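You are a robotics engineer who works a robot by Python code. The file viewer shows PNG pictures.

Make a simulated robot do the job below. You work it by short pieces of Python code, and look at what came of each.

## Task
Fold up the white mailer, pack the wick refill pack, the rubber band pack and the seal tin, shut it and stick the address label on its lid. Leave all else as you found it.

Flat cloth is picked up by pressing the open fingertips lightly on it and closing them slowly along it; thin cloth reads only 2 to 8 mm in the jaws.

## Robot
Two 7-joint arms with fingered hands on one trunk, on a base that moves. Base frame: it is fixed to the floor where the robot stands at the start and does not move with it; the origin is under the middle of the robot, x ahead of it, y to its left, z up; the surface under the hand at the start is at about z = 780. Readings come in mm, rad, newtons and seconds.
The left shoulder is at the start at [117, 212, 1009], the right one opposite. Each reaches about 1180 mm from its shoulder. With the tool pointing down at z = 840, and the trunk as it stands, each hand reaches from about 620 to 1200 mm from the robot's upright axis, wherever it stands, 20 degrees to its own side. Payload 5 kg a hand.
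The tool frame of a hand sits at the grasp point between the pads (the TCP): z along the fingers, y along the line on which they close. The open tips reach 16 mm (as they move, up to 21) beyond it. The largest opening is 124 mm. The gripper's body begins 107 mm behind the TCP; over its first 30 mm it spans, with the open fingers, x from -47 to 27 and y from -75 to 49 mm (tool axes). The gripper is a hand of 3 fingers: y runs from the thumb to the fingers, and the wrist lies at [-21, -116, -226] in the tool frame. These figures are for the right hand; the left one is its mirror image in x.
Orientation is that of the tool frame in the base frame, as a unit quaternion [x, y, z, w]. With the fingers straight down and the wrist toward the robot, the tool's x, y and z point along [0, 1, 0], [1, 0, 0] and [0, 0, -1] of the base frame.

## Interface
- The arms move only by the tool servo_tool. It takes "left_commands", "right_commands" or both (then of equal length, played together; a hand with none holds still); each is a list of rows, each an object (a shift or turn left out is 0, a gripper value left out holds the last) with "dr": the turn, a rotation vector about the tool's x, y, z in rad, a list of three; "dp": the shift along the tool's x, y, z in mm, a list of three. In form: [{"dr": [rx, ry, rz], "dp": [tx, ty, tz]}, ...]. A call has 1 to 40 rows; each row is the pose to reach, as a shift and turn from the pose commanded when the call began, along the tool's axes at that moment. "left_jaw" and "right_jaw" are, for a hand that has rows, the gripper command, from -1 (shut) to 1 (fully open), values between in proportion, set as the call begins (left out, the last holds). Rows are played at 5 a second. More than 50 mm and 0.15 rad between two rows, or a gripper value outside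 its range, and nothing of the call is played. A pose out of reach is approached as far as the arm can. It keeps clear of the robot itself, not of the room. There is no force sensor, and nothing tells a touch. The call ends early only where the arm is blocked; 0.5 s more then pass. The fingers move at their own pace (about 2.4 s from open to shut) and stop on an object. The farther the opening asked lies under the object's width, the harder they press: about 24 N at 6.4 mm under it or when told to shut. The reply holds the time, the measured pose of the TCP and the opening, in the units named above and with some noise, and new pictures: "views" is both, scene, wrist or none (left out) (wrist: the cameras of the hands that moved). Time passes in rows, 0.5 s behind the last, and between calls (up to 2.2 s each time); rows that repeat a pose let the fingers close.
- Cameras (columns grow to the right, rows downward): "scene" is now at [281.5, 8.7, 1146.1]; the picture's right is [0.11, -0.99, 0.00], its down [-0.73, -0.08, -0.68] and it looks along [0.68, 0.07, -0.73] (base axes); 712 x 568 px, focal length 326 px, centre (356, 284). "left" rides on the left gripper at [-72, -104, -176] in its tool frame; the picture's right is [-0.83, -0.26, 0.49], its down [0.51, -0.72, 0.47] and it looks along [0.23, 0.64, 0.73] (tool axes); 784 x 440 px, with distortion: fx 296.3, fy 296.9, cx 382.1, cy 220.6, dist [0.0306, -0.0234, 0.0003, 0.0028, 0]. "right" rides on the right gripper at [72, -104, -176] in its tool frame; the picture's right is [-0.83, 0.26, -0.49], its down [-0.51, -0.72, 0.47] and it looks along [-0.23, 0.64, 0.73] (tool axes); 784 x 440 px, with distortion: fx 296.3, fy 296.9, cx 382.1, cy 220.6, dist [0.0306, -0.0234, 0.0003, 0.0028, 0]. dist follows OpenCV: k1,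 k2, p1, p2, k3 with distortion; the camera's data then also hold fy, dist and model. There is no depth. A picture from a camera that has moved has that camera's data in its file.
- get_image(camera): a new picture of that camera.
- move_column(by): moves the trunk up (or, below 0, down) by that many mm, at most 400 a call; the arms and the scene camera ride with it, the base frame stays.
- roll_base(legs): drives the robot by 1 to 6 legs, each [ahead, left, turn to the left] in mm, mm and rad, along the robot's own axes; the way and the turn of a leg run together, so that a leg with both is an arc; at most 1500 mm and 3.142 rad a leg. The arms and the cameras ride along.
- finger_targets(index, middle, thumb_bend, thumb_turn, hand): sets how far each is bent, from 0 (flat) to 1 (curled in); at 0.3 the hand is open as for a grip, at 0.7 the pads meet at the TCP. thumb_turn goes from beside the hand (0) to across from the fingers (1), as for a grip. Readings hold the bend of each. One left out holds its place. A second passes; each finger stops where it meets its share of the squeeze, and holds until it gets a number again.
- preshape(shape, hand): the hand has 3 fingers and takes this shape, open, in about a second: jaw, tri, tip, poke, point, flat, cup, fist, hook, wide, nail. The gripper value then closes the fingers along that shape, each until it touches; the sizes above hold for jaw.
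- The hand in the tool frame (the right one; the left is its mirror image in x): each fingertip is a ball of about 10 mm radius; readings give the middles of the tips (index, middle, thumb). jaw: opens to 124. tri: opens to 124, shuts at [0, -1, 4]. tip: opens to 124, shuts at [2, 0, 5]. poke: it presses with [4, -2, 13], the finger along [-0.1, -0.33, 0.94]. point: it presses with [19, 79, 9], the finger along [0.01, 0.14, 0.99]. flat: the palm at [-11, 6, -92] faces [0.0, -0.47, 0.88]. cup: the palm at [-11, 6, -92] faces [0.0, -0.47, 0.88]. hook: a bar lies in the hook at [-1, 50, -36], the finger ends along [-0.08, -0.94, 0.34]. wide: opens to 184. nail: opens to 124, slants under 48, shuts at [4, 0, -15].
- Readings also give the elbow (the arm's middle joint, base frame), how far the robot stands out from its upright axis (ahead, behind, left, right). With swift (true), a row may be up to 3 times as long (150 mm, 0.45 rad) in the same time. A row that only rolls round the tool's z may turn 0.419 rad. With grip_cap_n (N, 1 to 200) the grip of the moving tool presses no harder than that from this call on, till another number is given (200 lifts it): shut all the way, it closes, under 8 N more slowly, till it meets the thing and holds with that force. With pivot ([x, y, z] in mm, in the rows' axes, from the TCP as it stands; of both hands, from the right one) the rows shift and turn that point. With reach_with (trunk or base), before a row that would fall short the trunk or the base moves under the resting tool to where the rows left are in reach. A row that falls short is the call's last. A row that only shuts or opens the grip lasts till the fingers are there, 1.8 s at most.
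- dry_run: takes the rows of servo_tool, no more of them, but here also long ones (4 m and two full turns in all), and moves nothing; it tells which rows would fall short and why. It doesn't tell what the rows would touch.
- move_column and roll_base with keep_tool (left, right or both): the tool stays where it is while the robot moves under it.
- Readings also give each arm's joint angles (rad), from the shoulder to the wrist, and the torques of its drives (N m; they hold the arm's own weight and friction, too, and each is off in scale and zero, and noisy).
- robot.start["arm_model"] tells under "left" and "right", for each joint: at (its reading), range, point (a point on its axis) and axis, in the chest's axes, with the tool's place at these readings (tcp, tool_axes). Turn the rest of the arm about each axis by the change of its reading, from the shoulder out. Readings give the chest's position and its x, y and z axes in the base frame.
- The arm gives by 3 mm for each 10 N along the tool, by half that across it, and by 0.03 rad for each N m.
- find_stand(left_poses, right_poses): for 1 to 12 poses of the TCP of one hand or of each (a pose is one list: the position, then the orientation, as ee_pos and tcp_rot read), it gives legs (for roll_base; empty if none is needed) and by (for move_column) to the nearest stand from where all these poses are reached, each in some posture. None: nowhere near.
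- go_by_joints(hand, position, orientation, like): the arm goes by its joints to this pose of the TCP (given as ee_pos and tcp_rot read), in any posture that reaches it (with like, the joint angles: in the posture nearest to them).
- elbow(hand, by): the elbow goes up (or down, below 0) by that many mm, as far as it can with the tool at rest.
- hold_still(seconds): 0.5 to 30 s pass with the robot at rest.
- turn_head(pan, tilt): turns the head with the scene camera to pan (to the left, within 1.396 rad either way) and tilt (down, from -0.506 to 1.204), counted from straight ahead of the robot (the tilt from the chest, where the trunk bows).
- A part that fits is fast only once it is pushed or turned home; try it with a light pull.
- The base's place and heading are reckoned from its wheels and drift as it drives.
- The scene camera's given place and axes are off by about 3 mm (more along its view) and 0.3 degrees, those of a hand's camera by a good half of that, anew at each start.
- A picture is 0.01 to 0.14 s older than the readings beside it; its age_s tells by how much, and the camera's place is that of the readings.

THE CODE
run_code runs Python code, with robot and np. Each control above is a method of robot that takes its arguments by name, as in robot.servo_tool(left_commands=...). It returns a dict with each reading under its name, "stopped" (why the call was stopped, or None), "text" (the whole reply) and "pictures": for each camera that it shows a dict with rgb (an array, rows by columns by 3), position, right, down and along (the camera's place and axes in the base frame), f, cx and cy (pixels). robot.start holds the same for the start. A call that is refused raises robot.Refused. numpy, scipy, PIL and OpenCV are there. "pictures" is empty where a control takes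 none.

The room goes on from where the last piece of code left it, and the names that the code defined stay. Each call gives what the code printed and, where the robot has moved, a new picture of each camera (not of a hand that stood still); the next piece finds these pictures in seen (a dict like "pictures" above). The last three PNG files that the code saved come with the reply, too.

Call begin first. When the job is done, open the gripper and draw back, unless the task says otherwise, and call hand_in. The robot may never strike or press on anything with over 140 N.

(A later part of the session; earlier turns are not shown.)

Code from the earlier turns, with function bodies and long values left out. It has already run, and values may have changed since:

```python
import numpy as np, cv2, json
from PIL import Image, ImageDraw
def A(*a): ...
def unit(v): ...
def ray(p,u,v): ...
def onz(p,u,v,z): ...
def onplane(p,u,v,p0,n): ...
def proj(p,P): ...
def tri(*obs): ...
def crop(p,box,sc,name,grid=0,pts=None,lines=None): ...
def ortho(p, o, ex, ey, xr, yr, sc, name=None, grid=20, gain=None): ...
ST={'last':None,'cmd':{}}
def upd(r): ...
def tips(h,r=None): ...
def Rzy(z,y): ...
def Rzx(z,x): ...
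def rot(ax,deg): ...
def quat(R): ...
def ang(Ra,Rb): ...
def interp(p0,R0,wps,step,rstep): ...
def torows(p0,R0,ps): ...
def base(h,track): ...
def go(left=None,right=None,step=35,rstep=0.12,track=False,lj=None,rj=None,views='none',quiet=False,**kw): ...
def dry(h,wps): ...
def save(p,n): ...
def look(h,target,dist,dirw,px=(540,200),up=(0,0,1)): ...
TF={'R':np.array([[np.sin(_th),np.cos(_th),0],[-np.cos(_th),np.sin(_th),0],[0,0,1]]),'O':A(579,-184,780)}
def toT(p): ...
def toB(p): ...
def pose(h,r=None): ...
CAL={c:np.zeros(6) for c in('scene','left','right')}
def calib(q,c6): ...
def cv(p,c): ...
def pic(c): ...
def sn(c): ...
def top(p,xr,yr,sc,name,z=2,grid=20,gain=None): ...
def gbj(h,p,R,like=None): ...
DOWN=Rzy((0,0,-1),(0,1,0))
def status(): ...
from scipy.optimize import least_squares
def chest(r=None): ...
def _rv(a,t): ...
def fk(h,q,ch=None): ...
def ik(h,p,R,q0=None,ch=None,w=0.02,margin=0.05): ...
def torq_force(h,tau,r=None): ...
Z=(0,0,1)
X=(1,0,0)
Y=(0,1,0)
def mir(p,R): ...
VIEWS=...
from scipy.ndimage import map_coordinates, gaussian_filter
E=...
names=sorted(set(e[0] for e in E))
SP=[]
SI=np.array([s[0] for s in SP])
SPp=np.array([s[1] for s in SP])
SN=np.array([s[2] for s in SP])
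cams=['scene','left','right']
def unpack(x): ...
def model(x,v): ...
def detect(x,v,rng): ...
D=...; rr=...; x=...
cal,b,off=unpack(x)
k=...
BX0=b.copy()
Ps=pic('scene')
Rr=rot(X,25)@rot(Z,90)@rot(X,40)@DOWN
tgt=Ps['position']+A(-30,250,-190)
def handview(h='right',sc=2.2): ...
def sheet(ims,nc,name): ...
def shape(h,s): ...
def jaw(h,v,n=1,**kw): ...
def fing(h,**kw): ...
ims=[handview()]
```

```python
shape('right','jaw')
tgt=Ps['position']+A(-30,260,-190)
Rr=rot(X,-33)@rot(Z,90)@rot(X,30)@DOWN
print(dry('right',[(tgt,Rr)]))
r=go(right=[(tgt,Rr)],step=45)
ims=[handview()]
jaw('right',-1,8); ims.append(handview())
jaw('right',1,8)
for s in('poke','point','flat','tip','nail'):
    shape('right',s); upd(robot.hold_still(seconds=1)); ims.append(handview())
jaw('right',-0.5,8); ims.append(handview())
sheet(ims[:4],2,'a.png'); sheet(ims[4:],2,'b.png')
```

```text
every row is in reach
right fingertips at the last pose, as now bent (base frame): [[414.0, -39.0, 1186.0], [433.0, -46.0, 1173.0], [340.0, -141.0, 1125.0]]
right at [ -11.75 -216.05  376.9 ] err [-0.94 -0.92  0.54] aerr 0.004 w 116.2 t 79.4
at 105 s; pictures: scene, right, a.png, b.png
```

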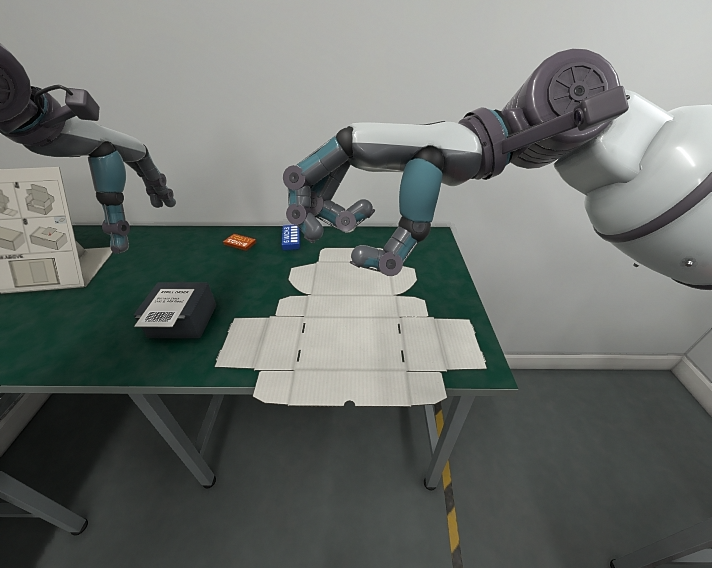

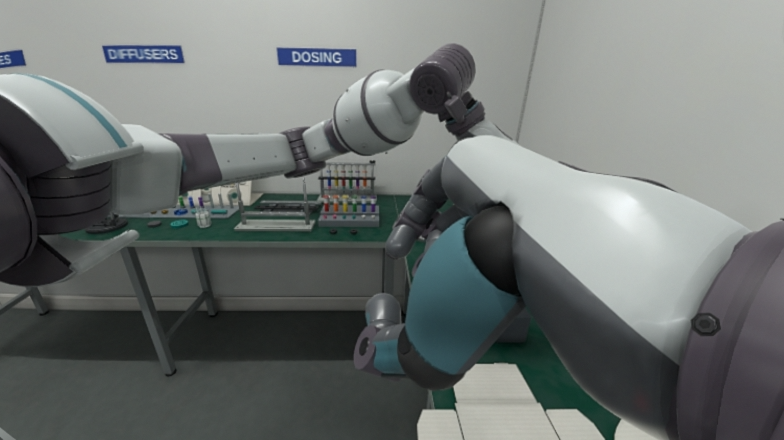

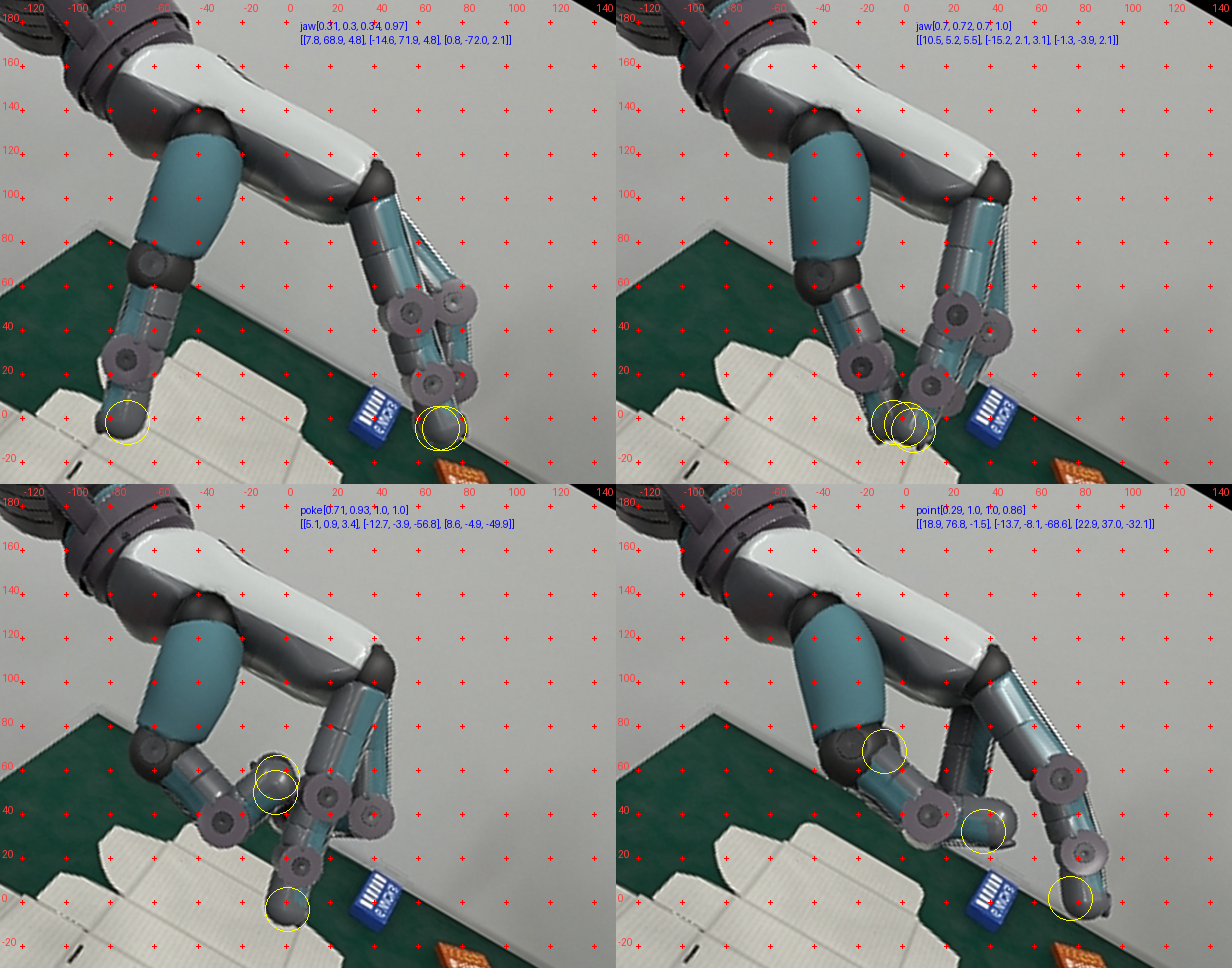

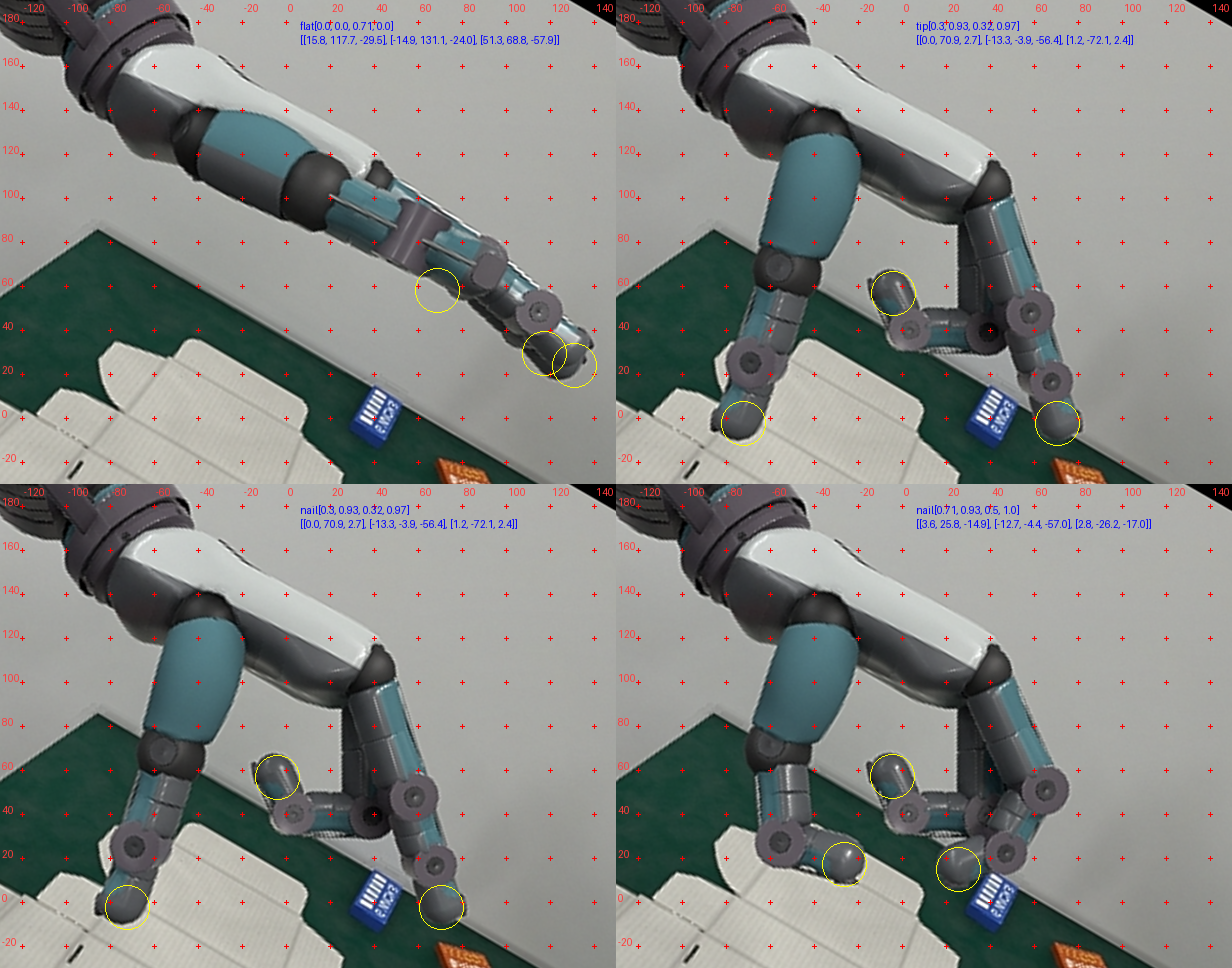

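```python
shape('right','flat'); upd(robot.hold_still(seconds=1))
def HR(yaw,pitch=0,roll=0):
    # yaw of tool y from +Y (to the left +), pitch raises the fingers forward, roll about heading
    return rot(Z,yaw)@rot(X,pitch)@rot(Y,roll)@DOWN
def at(h,i,P,R):
    t=A(ST['last'][h+'_fingertips']); t=t[i] if np.isscalar(i) else t[list(i)].mean(0)
    return A(P)-R@t,R
print(ST['last']['right_fingertips'])
for yaw in(-90,-70,-50):
    print(yaw,dry('left',[((-40,35,150),HR(yaw)),((-40,35,20),HR(yaw))]).split('\n')[0])
for yaw in(20,40):
  w=[((200,-150,200),HR(yaw,20)),at('right',1,(40,-200,30),HR(yaw,40)),at('right',1,(40,-142,-15),HR(yaw,40)),at('right',1,(40,-90,66),HR(yaw,20)),at('right',1,(40,-40,56),HR(yaw,0))]
  print(yaw,dry('right',w).split('\n')[0])
  for p,R in w:
    q,e1,e2=ik('right',p,R); print(q,round(e1,1),fk('right',q)[2][[3,5]].round(0).tolist())
```

```text
[[15.2, 117.9, -30.2], [-15.4, 131.0, -23.9], [50.9, 69.3, -57.7]]
-90 every row is in reach
-70 every row is in reach
-50 every row is in reach
20 right hand would fall short: row 1, 2, 3, 4, 5 (row 1: joint 4 at its end (1 is at the shoulder); short by 73.0 mm and 0.349 rad; another posture of the arm reaches the last pose; with reach_with the robot looks for a place from which the rows are in reach)
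[ 1.4   1.3  -0.87  2.46  0.84 -1.    0.87] 39.9 [[678.0, -491.0, 321.0], [304.0, -260.0, 380.0]]
[ 0.7   0.93 -1.38  2.39 -1.05 -1.08  1.54] 0.1 [[586.0, -568.0, 94.0], [154.0, -497.0, 26.0]]
[-0.09 -0.05 -0.15  2.23  0.63 -0.37 -0.78] 0.0 [[199.0, -880.0, -2.0], [155.0, -439.0, -19.0]]
[ 0.63  0.69 -0.75  2.46 -0.06 -1.18  0.75] 20.2 [[513.0, -565.0, 25.0], [146.0, -355.0, 158.0]]
[ 1.33  0.83 -1.15  2.41  0.53 -1.48  1.03] 0.0 [[553.0, -366.0, 170.0], [130.0, -270.0, 258.0]]
40 right hand would fall short: row 2 (row 2: joint 4 at its end (1 is at the shoulder); short by 288.0 mm and 0.332 rad; another posture of the arm reaches the last pose; with reach_with the robot looks for a place from which the rows are in reach)
[ 1.49  1.43 -1.01  2.46  1.07 -0.67  0.5 ] 5.6 [[695.0, -535.0, 364.0], [340.0, -270.0, 372.0]]
[-0.06  0.49 -0.2   2.35  0.92 -0.36 -0.67] 0.0 [[444.0, -838.0, 34.0], [249.0, -440.0, 26.0]]
[ 0.1   0.53 -0.29  2.18  0.96 -0.29 -0.66] 0.0 [[460.0, -771.0, 12.0], [249.0, -382.0, -19.0]]
[ 0.56  0.86 -0.51  2.43  0.49 -0.88  0.32] 0.0 [[576.0, -588.0, 79.0], [238.0, -317.0, 171.0]]
[ 1.36  0.99 -1.12  2.34  0.81 -1.14  0.59] 0.0 [[607.0, -403.0, 219.0], [203.0, -225.0, 258.0]]
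at 106 s; pictures: scene, right
```

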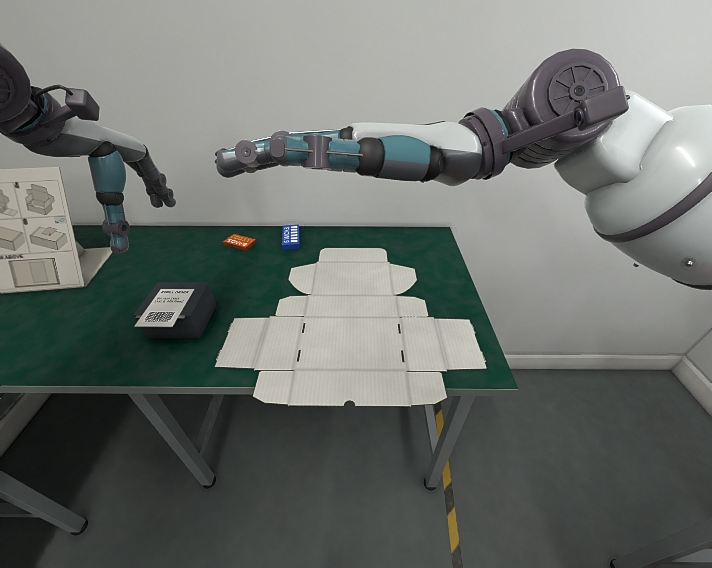

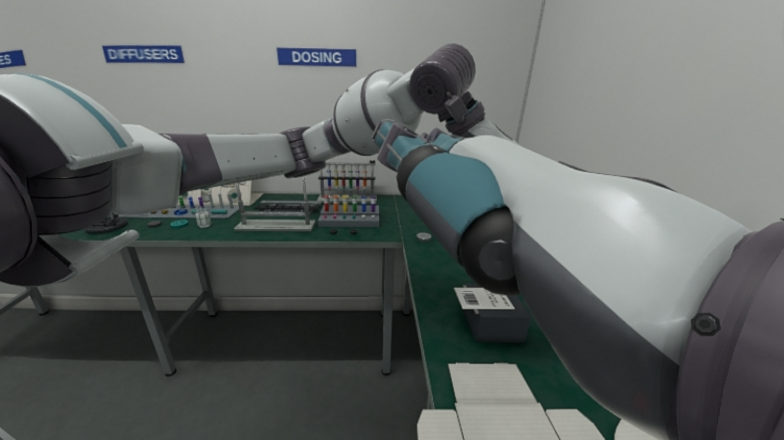

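```python
def tau(h): return A(ST['last'][h+'_joint torques'])
r=go(right=[((200,-120,280),HR(60,10))],step=45)
jaw('left',-0.3,6)
print(ST['last']['left_fingertips'])
RL=HR(-80)
r=go(left=[((-45,30,150),RL),((-45,30,45),RL)],step=40)
r=go(left=[((-45,30,32),RL)],step=10)
for z in (28,25,22,20,18,16,14):
    r=go(left=[((-45,30,z),RL)],track=True,quiet=True)
    print(z,pose('left')[0],tips('left')[:,2],r['left_fingertips'],tau('left'))
```

```text
right at [ 198.61 -120.18  280.4 ] err [-1.39 -0.18  0.4 ] aerr 0.003 w 0.3 t 108.4
[[-8.6, 30.8, 5.5], [15.5, 31.1, 4.9], [0.2, -31.9, 3.8]]
left at [-45.01  32.78  46.5 ] err [-0.01  2.78  1.5 ] aerr 0.005 w 43.6 t 115.7
left at [-44.31  29.4   32.4 ] err [ 0.69 -0.6   0.4 ] aerr 0.010 w 43.6 t 116.4
28 [-44.11  28.62  27.7 ] [22.44 23.06 23.65] [[-8.6, 30.8, 5.5], [15.0, 31.2, 4.9], [0.2, -31.9, 3.8]] [42.38  6.13 17.95  8.1   0.84  0.87  0.3 ]
25 [-43.64  28.27  25.1 ] [19.84 20.46 21.05] [[-8.6, 30.8, 5.5], [15.0, 31.2, 4.9], [0.2, -31.9, 3.8]] [41.93  6.71 18.06  7.69  0.82  0.83  0.21]
22 [-44.55  28.66  21.7 ] [16.44 17.06 17.65] [[-8.6, 30.8, 5.5], [15.0, 31.2, 4.9], [0.2, -31.9, 3.8]] [41.08  6.25 17.5   6.82  0.82  0.84  0.27]
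20 [-43.77  28.86  20.7 ] [15.44 16.06 16.65] [[-8.6, 30.8, 5.5], [15.0, 31.2, 4.9], [0.2, -31.9, 3.8]] [40.6   5.94 18.44  6.91  0.88  0.84  0.29]
18 [-43.87  28.28  19.2 ] [13.94 14.56 15.15] [[-8.6, 30.8, 5.5], [15.0, 31.2, 4.9], [0.2, -31.9, 3.8]] [39.41  5.61 16.64  6.55  0.63  0.64  0.33]
16 [-43.79  27.56  19.7 ] [14.33 15.04 15.72] [[-8.6, 30.8, 5.5], [15.0, 31.2, 4.9], [0.2, -31.9, 3.8]] [37.85  7.13 14.08  6.58  0.21  0.31  0.18]
14 [-43.85  27.97  19.8 ] [14.19 14.88 15.48] [[-8.6, 30.8, 5.5], [15.0, 31.2, 4.9], [0.8, -32.1, 4.4]] [34.81  7.09 12.47  4.35 -0.01  0.16  0.14]
at 121 s; pictures: scene, right, left
```

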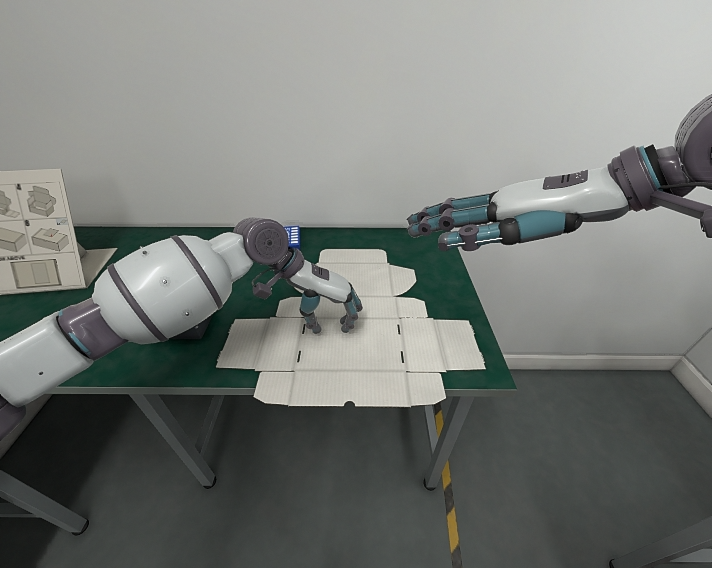

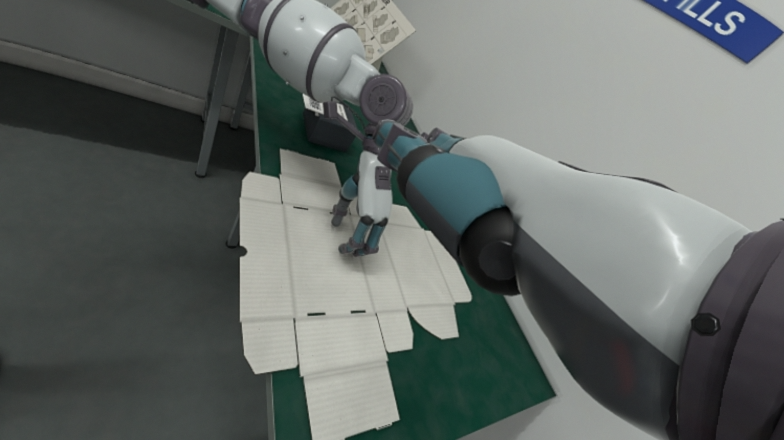

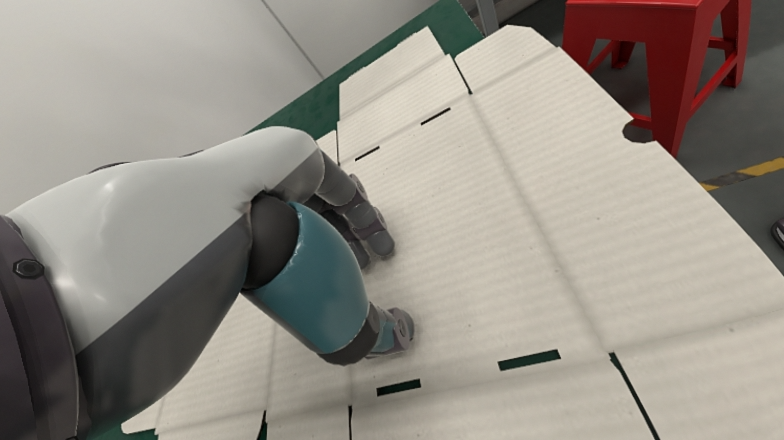

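```python
sh=A(BX0[0],BX0[1],3.0); dth=np.degrees(BX0[2]); Rd=rot(Z,dth)
def reframe(sh,dth):
    Rd=rot(Z,dth)
    TF['O']=TF['O']+TF['R']@sh; TF['R']=TF['R']@Rd
    for h,(p,R) in list(ST['cmd'].items()): ST['cmd'][h]=((p-sh)@Rd,Rd.T@R)
reframe(sh,dth)
for v in VIEWS:
    v['position0']=(v['position0']-sh)@Rd
    for k in('right0','down0','along0'): v[k]=v[k]@Rd
VIEWS=[calib(v,CAL[v['cam']]) for v in VIEWS]
r=go(left=[(ST['cmd']['left'][0]+A(0,0,1.5),ST['cmd']['left'][1])],track=True)
top(VIEWS[2],(90,300),(-100,100),5.5,'a.png',z=1.5,grid=10,gain=(60,220))
top(VIEWS[7],(-20,200),(40,310),4.5,'b.png',z=1.5,grid=10,gain=(60,220))
top(pic('left'),(-150,-60),(-110,-10),10,'c.png',z=1.5,grid=5,gain=(60,240))
```

```text
left at [-46.79  34.26  17.2 ] err [ 1.45 -0.62  4.7 ] aerr 0.006 w 44.1 t 121.1
at 121 s; pictures: scene, a.png, b.png, c.png
```

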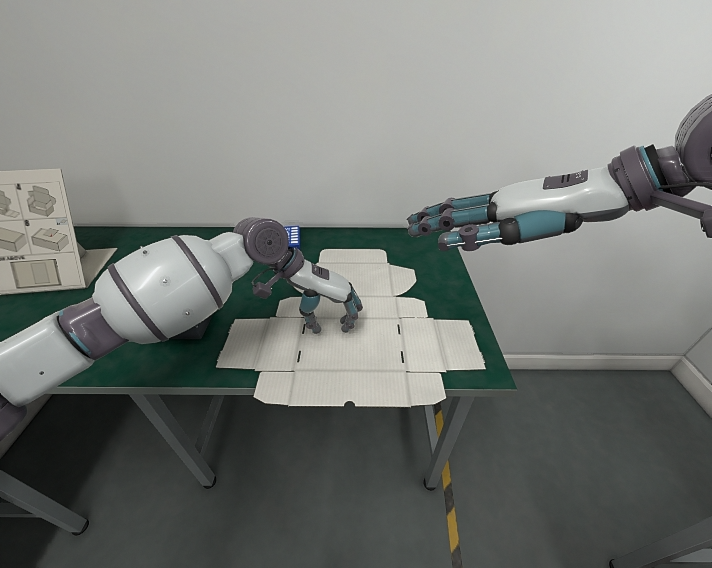

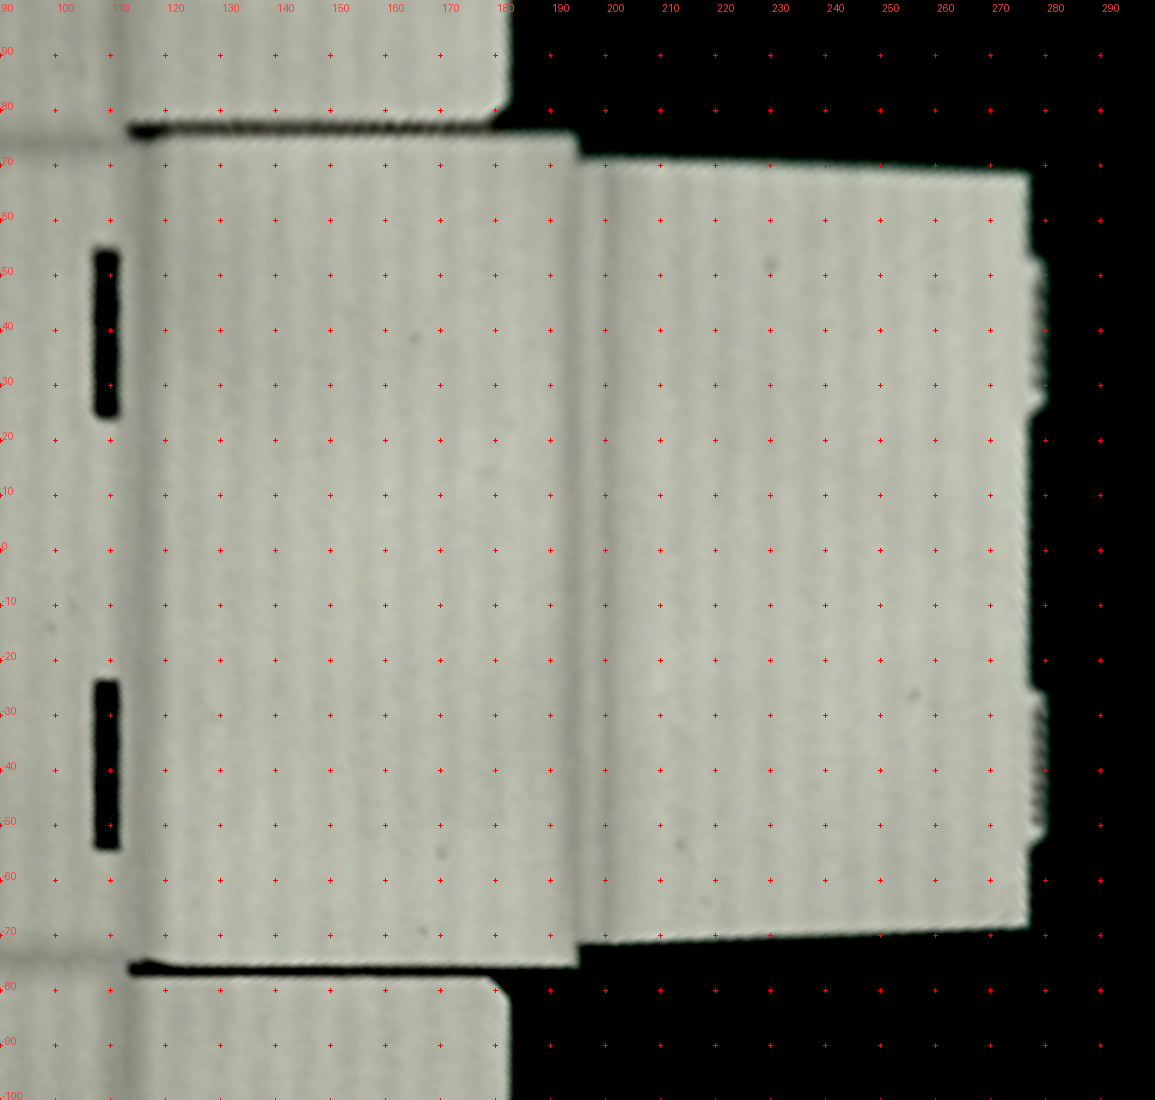

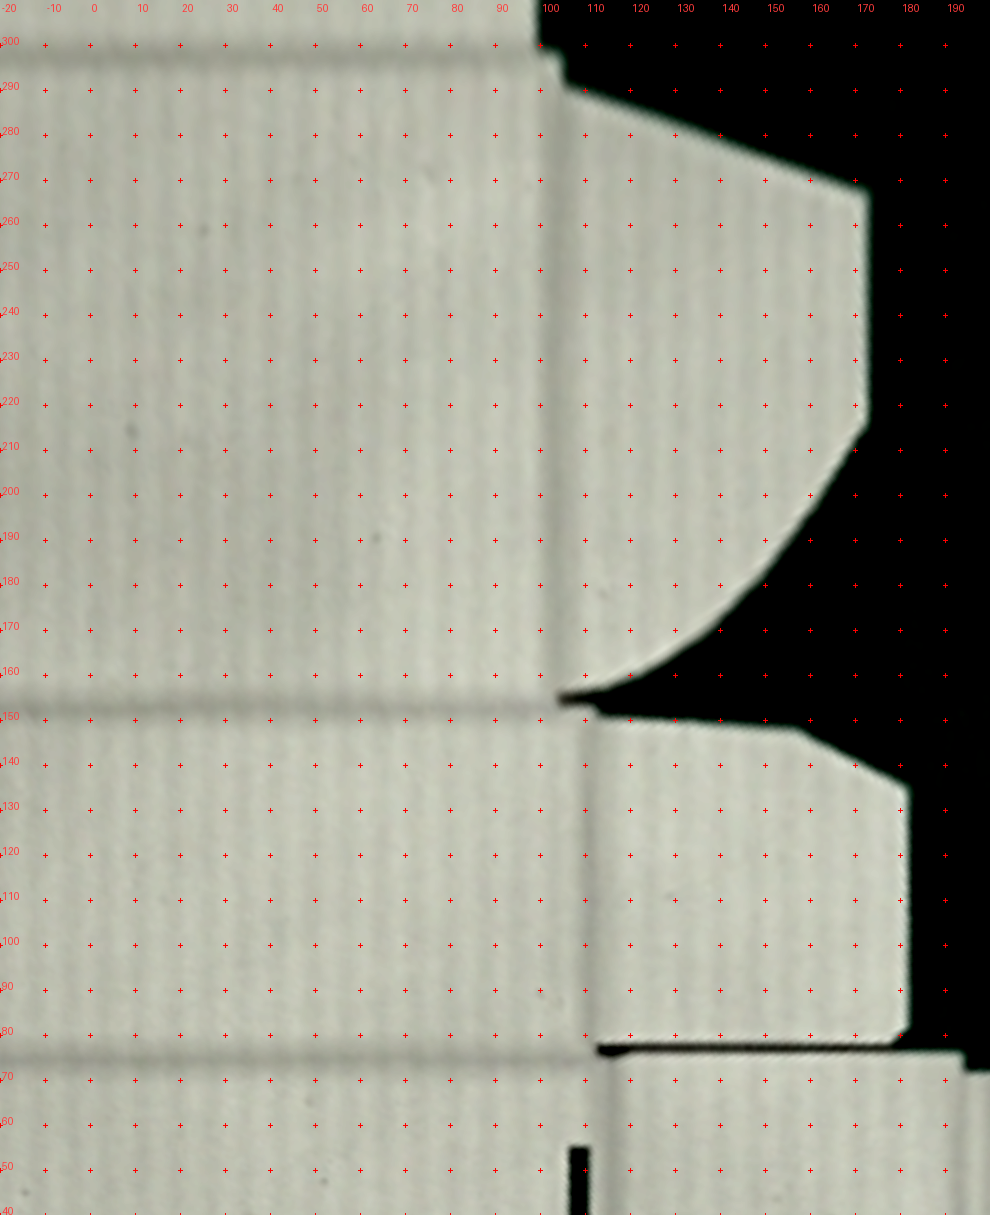

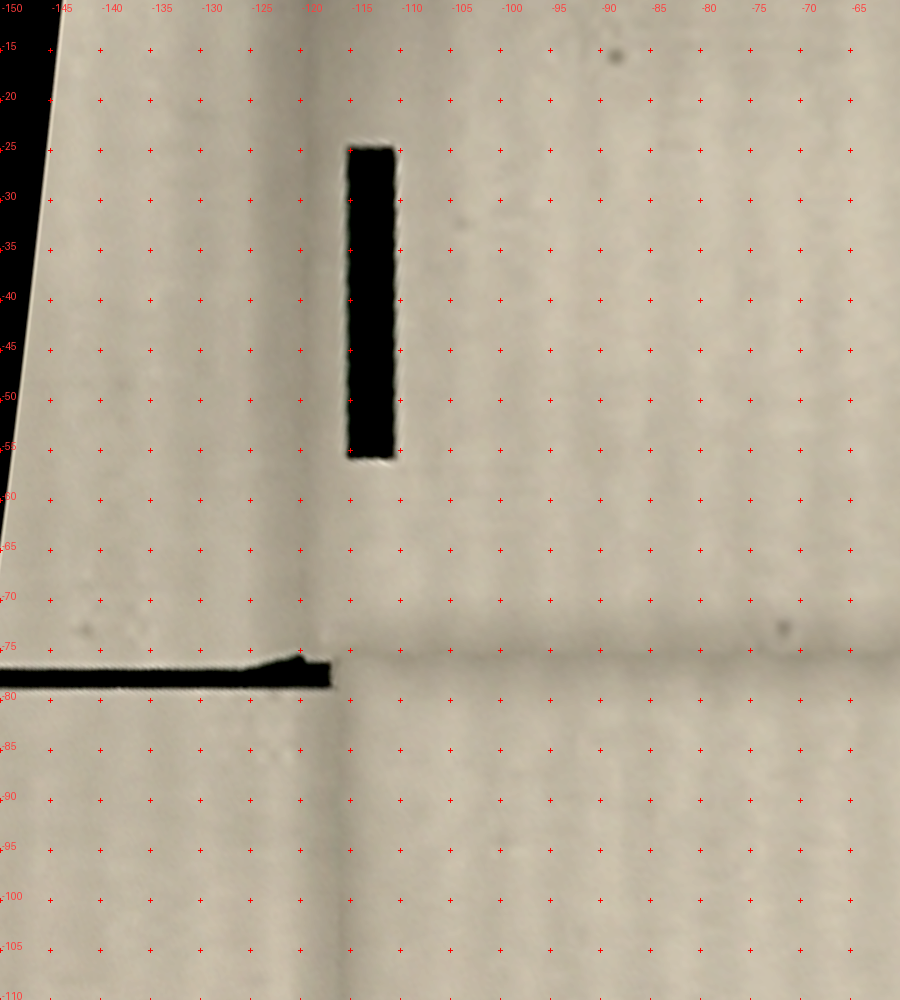

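```python
lib = r'''
Z=(0,0,1);X=(1,0,0);Y=(0,1,0)
def _m(poly): return [(-x,y) for x,y in poly]
_ear=[(112.7,78),(179,78),(183,82),(183,135),(158,148),(112.7,151)]
_dust=[(105.5,156),(122,159.5),(137,168),(150,180),(162,196),(174,216),(174,267),(105.5,291)]
_inner=[(201.2,-71.5),(277.6,-68.7),(277.6,-54),(280.5,-52),(280.5,-27),(277.6,-25),(277.6,25),(280.5,27),(280.5,52),(277.6,54),(277.6,68.7),(201.2,71.5)]
PAN={'base':(None,None,None,[(-116.3,-75),(116.3,-75),(116.3,75),(-116.3,75)]),
'F':('base',(0,-75),(0,-1),[(-113,-75),(113,-75),(113,-152),(10,-152),(7,-145),(0,-142),(-7,-145),(-10,-152),(-113,-152)]),
'B':('base',(0,75),(0,1),[(-113,75),(113,75),(113,152.5),(-113,152.5)]),
'lid':('B',(0,152.5),(0,1),[(-106,152.5),(106,152.5),(106,297.5),(-106,297.5)]),
'tuck':('lid',(0,297.5),(0,1),[(-100.5,297.5),(100.5,297.5),(100.5,355),(96,366),(85,370.5),(-85,370.5),(-96,366),(-100.5,355)])}
for s,n in((1,'R'),(-1,'L')):
    f=(lambda p:p) if s==1 else _m
    PAN['eF'+n]=('F',(s*112.7,0),(s,0),f([(x,-y) for x,y in _ear]))
    PAN['eB'+n]=('B',(s*112.7,0),(s,0),f(_ear))
    PAN['d'+n]=('lid',(s*105.5,0),(s,0),f(_dust))
    PAN['o'+n]=('base',(s*116.3,0),(s,0),f([(116.3,-76),(194.6,-76),(194.6,76),(116.3,76)]))
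    PAN['s'+n]=('o'+n,(s*194.6,0),(s,0),f([(194.6,-71.7),(201.2,-71.5),(201.2,71.5),(194.6,71.7)]))
    PAN['i'+n]=('s'+n,(s*201.2,0),(s,0),f(_inner))
BOX={'x':0.,'y':0.,'th':0.,'z':1.0}
for k in PAN:
    if k!='base': BOX[k]=0.
def frames(B=None):
    B=B or BOX; F={'base':(rot(Z,B['th']),A(B['x'],B['y'],B['z']))}
    for k,(par,h,d,poly) in PAN.items():
        if par is None: continue
        R0,t0=F[par]; h=A(*h,0); Ri=rot(np.cross(A(*d,0),Z),B[k]); F[k]=(R0@Ri,t0+R0@(h-Ri@h))
    return F
def pp(k,x,y,n=0,**ov):
    R,t=frames({**BOX,**ov})[k]; return R@A(x,y,n)+t
def bx(x,y,z): return pp('base',x,y,z-BOX['z'])
def outlines(B=None,keys=None):
    F=frames(B); L=[]
    for k in keys or PAN:
        R,t=F[k]; P=np.array([(*p,0) for p in PAN[k][3]+PAN[k][3][:1]],float); L.append(P@R.T+t)
    if keys is None or 'base' in keys:
        R,t=F['base']
        for s in(1,-1):
            for u in(1,-1): L.append(np.array([(s*107.4,u*24,0),(s*112.1,u*24,0),(s*112.1,u*55,0),(s*107.4,u*55,0),(s*107.4,u*24,0)])@R.T+t)
    return L
def ov(p,box=None,sc=1.5,name=None,keys=None,grid=20,draw=True,**o):
    box=box or (0,0,p['rgb'].shape[1],p['rgb'].shape[0])
    L=[l for l in outlines({**BOX,**o},keys) if (((l-p['position'])@p['along'])>20).all()] if draw else None
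    return crop(p,box,sc,name or '/tmp/_t.png',grid=grid,lines=L)
def fitbox(obs,free,apply=True):
    # obs: (picture, panel, x, y, u, v)
    def f(x):
        F=frames({**BOX,**dict(zip(free,x))}); o=[]
        for p,k,a,b,u,v in obs:
            R,t=F[k]; o+=list(proj(p,R@A(a,b,0)+t)-A(u,v))
        return np.array(o)
    s=least_squares(f,[BOX[k] for k in free]); d={k:round(float(v),1) for k,v in zip(free,s.x)}
    print(d,'res',f(s.x).round(1))
    if apply: BOX.update(d)
'''
open('lib4.py','w').write(lib); exec(lib)
def Rf(a): return HR(50,np.interp(a,[0,30,90,140],[35,35,15,0]))
def pf(a,r=62): return at('right',1,pp('F',45,-75-r,-11.5,F=a),Rf(a))
w=[((200,-170,150),HR(55,20)),at('right',1,(70,-200,40),Rf(0)),at('right',1,(60,-190,-22),Rf(0)),at('right',1,(45,-139,-18),Rf(0))]
print(dry('right',w+[pf(a) for a in(0,30,60,90,120)]))
```

```text
every row is in reach
right fingertips at the last pose, as now bent (base frame): [[481.0, -189.0, 848.0], [507.0, -210.0, 843.0], [419.0, -183.0, 871.0]]
at 121 s; pictures: scene
```

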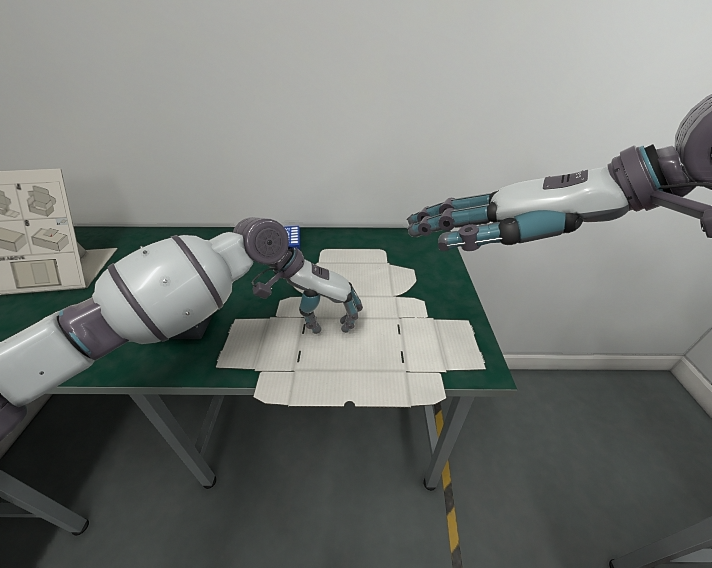

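```python
w=[((200,-170,150),HR(55,20)),at('right',1,(70,-205,40),Rf(0)),at('right',1,(60,-195,-28),Rf(0)),at('right',1,(45,-139,-28),Rf(0))+(15,)]
r=go(right=w,step=35)
a0=pic('left'); t0=tau('right')
r=go(right=[pf(a) for a in(0,10,20,30,45)],step=8,track=True)
print(t0,tau('right'))
sheet([ov(a0,sc=1),ov(pic('left'),sc=1,F=45)],1,'a.png')
```

```text
right at [ 109.45 -210.7  -123.4 ] err [ 2.65  0.26 -0.68] aerr 0.007 w 0.3 t 125.2
right at [ 116.65 -203.89  -50.6 ] err [ 3.8   0.13 -1.11] aerr 0.010 w 0.3 t 128.3
[11.68 21.42  8.98 13.3   0.38  0.19  0.48] [17.92 17.4  15.48 12.17 -0.44  0.57  0.69]
at 129 s; pictures: scene, right, left, _t.png, a.png
```

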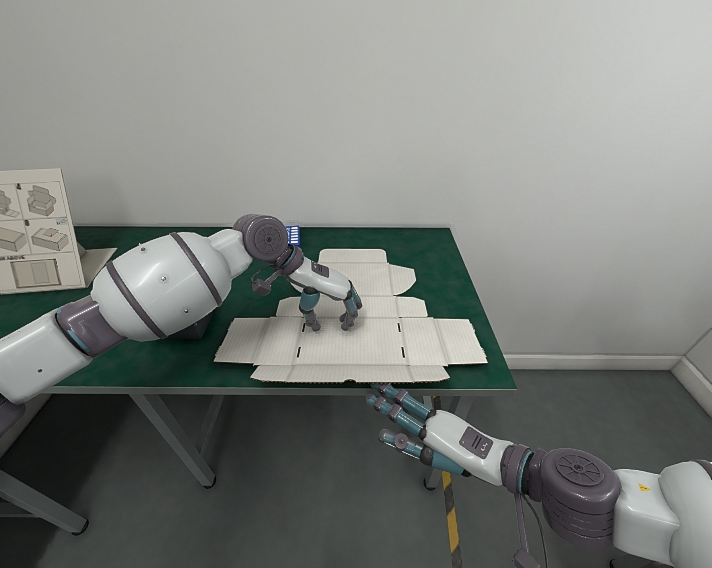

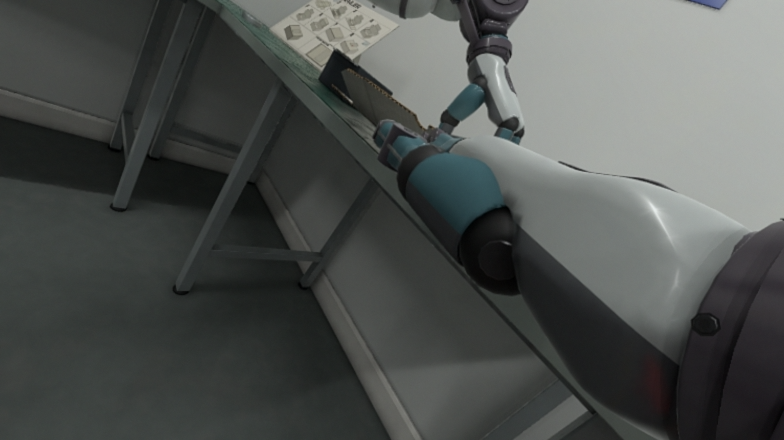

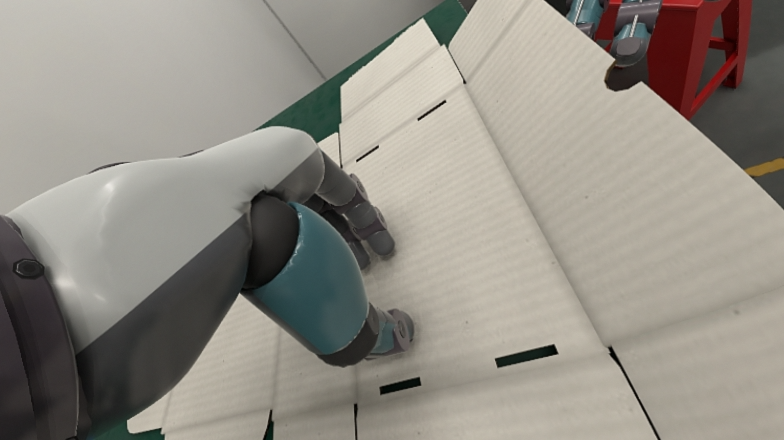

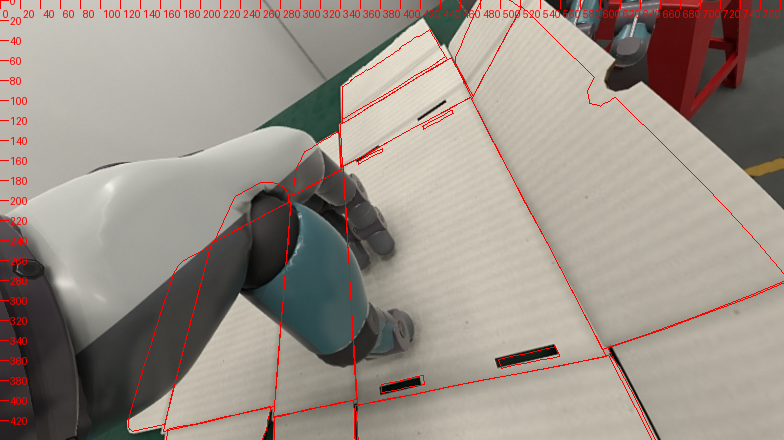

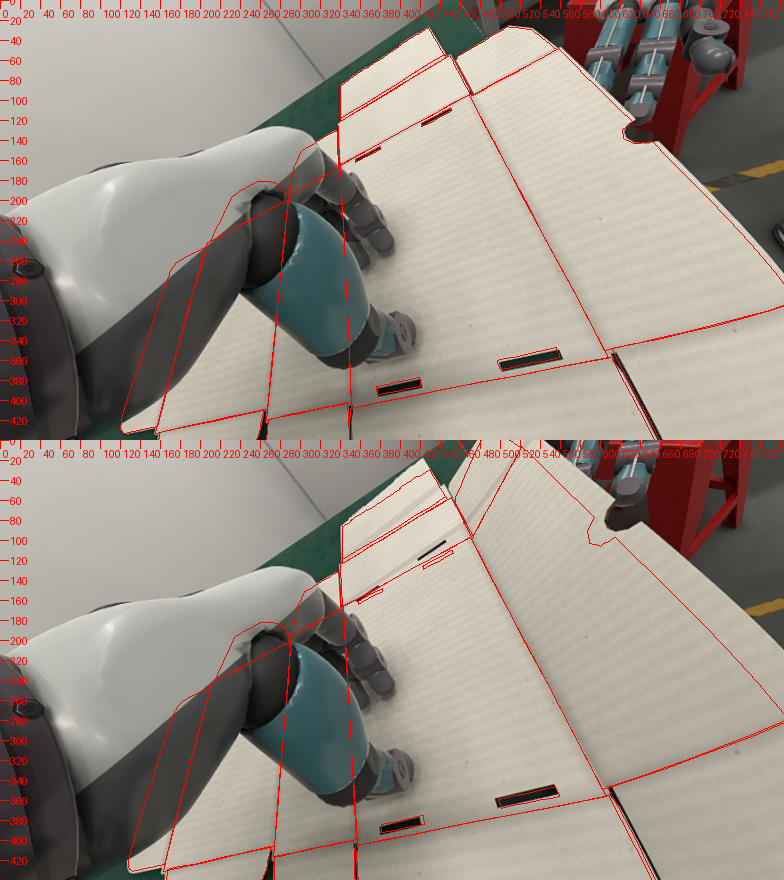

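```python
import os
def ov(p,box=None,sc=1.5,name=None,keys=None,grid=20,draw=True,**o):
    import io
    box=box or (0,0,p['rgb'].shape[1],p['rgb'].shape[0])
    L=[l for l in outlines({**BOX,**o},keys) if (((l-p['position'])@p['along'])>20).all()] if draw else None
    return crop(p,box,sc,name or '/tmp/_t.bmp',grid=grid,lines=L)
r=go(right=[pf(a) for a in(60,75,90,100)],step=8,track=True)
a0=pic('left'); t0=tau('right'); print(tips('right'),pp('F',45,-137,-11.5,F=100))
r=go(right=[at('right',1,(50,-165,62),Rf(100))],step=10,track=True)
a1=pic('left'); print(t0,tau('right'))
upd(robot.hold_still(seconds=3)); a2=pic('left')
sheet([ov(a0,sc=1,F=100),ov(a1,sc=1,F=60),ov(a2,sc=1,F=60)],1,'a.png')
```

```text
right at [ 132.18 -165.84   14.8 ] err [ 1.67 -0.77  0.51] aerr 0.009 w 0.3 t 131.4
[[  36.97 -107.64   68.45]
 [  46.81  -74.6    67.49]
 [  56.29 -169.56   85.15]] [ 45.   -75.56  64.06]
right at [ 136.83 -245.81    8.6 ] err [ 2.29 11.02 -0.41] aerr 0.005 w 0.3 t 133.7
[22.53  3.47 14.33  5.39 -0.2   1.49  0.51] [16.57  6.5   9.59  9.07 -0.16  1.21  0.32]
at 137 s; pictures: scene, right, left, a.png
```

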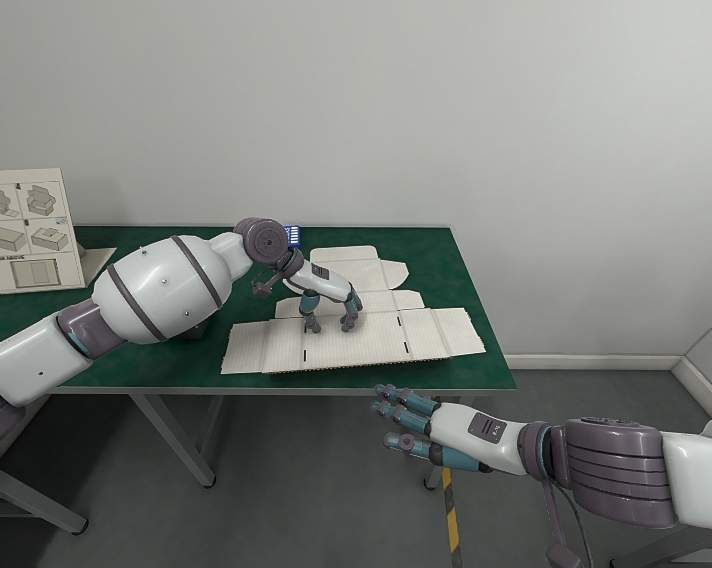

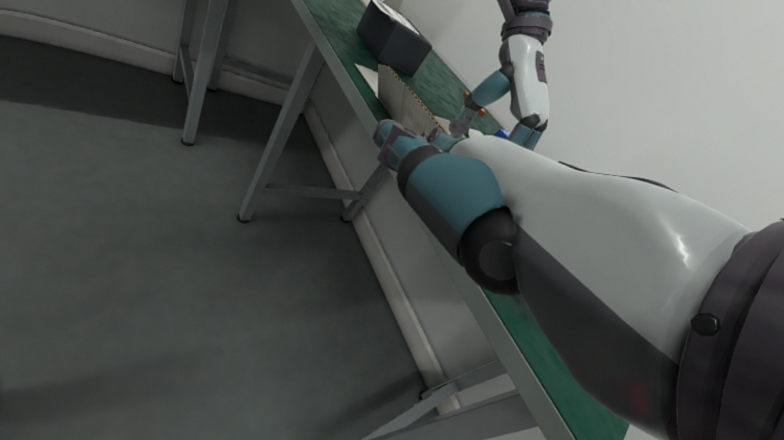

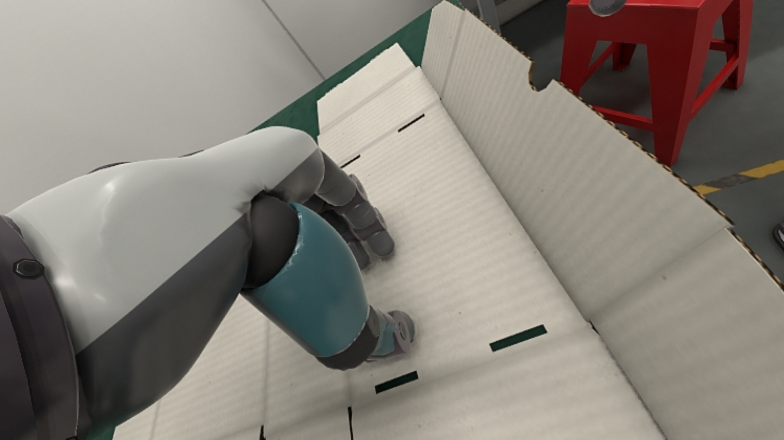

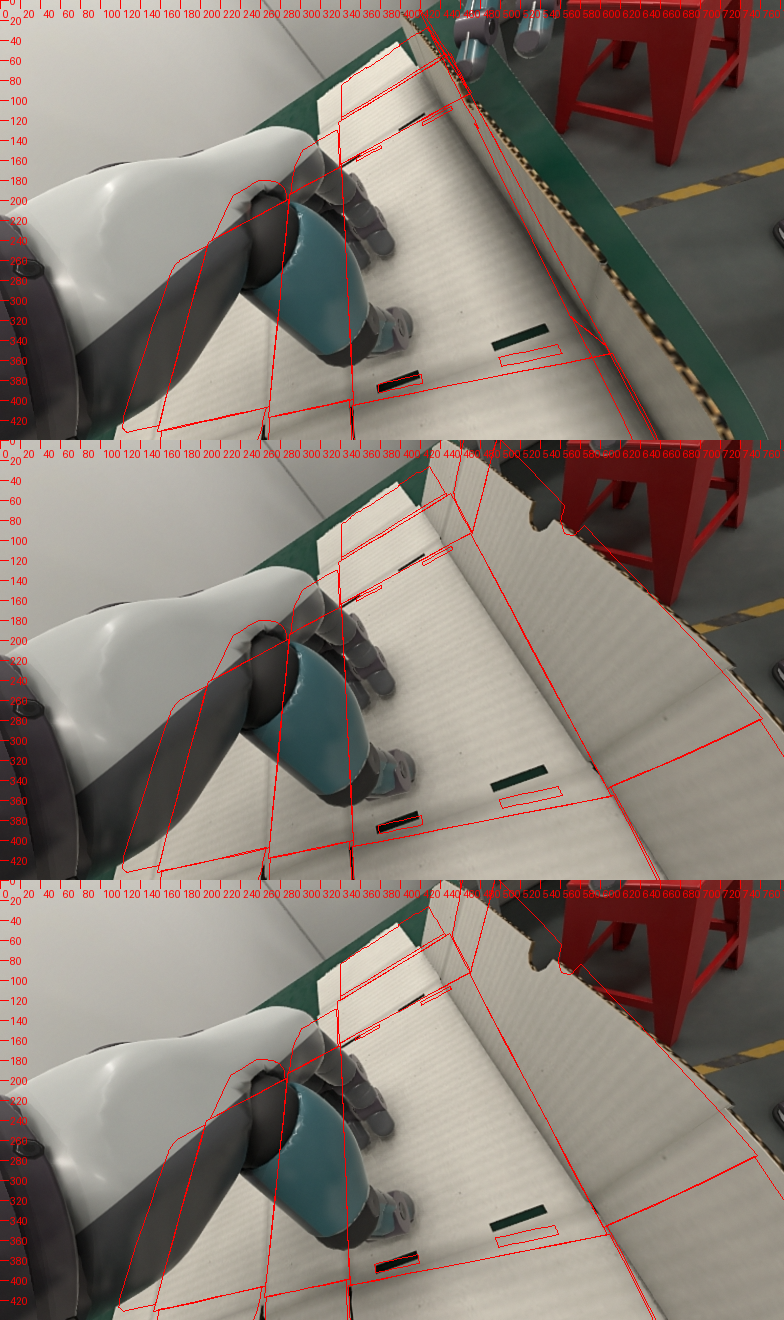

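```python
a2=pic('left')
BOX['F']=65
fitbox([(a2,'base',-109.7,-24,490,347),(a2,'base',-109.7,-55,546,329),(a2,'base',-109.7,55,376,390),(a2,'base',-109.7,24,417,375),(a2,'base',109.7,-24,398,130),(a2,'base',109.7,-55,424,114),(a2,'F',10,-152,530,64),(a2,'F',-10,-152,554,79),(a2,'F',-113,-152,730,229)],['x','y','th','F'])
sheet([ov(a2,sc=1.3),ov(pic('scene'),(200,220,520,420),3.2)],1,'a.png')
status(); print(ST['cmd']['left'][0],tau('left'))
```

```text
{'x': 3.9, 'y': 12.1, 'th': 6.0, 'F': 55.3} res [ 0.9  1.8 -0.4  0.6 -1.4  0.2 -0.1  0.   0.8  1.1  1.5  0.3  2.7 -0.7 -1.9  0.2 -0.8 -1.7]
left [-47.4   34.99  14.8 ] jaw [0.56, 0.56, 0.54, 1.0] q [1.531, 0.661, -1.087, 1.644, 1.489, -1.147, -0.618] elbow [-472.54 -280.44  198.8 ]
  tips [[-15.9, 32.1, 9.8], [-19.2, 54.6, 9.7], [-80.2, 30.0, 11.6]]
right [ 136.69 -245.43    8.7 ] flat [0.0, 0.0, 0.7, 0.0] q [1.817, 1.292, -1.909, 2.513, 0.374, -0.586, 0.85] elbow [ 673.8  -467.28  347.8 ]
  tips [[41.7, -186.8, 62.4], [51.7, -154.8, 59.0], [60.8, -248.8, 79.1]]
[-48.24  34.89  12.5 ] [36.79  7.82 15.8   5.68  0.07  0.48  0.04]
at 137 s; pictures: a.png
```

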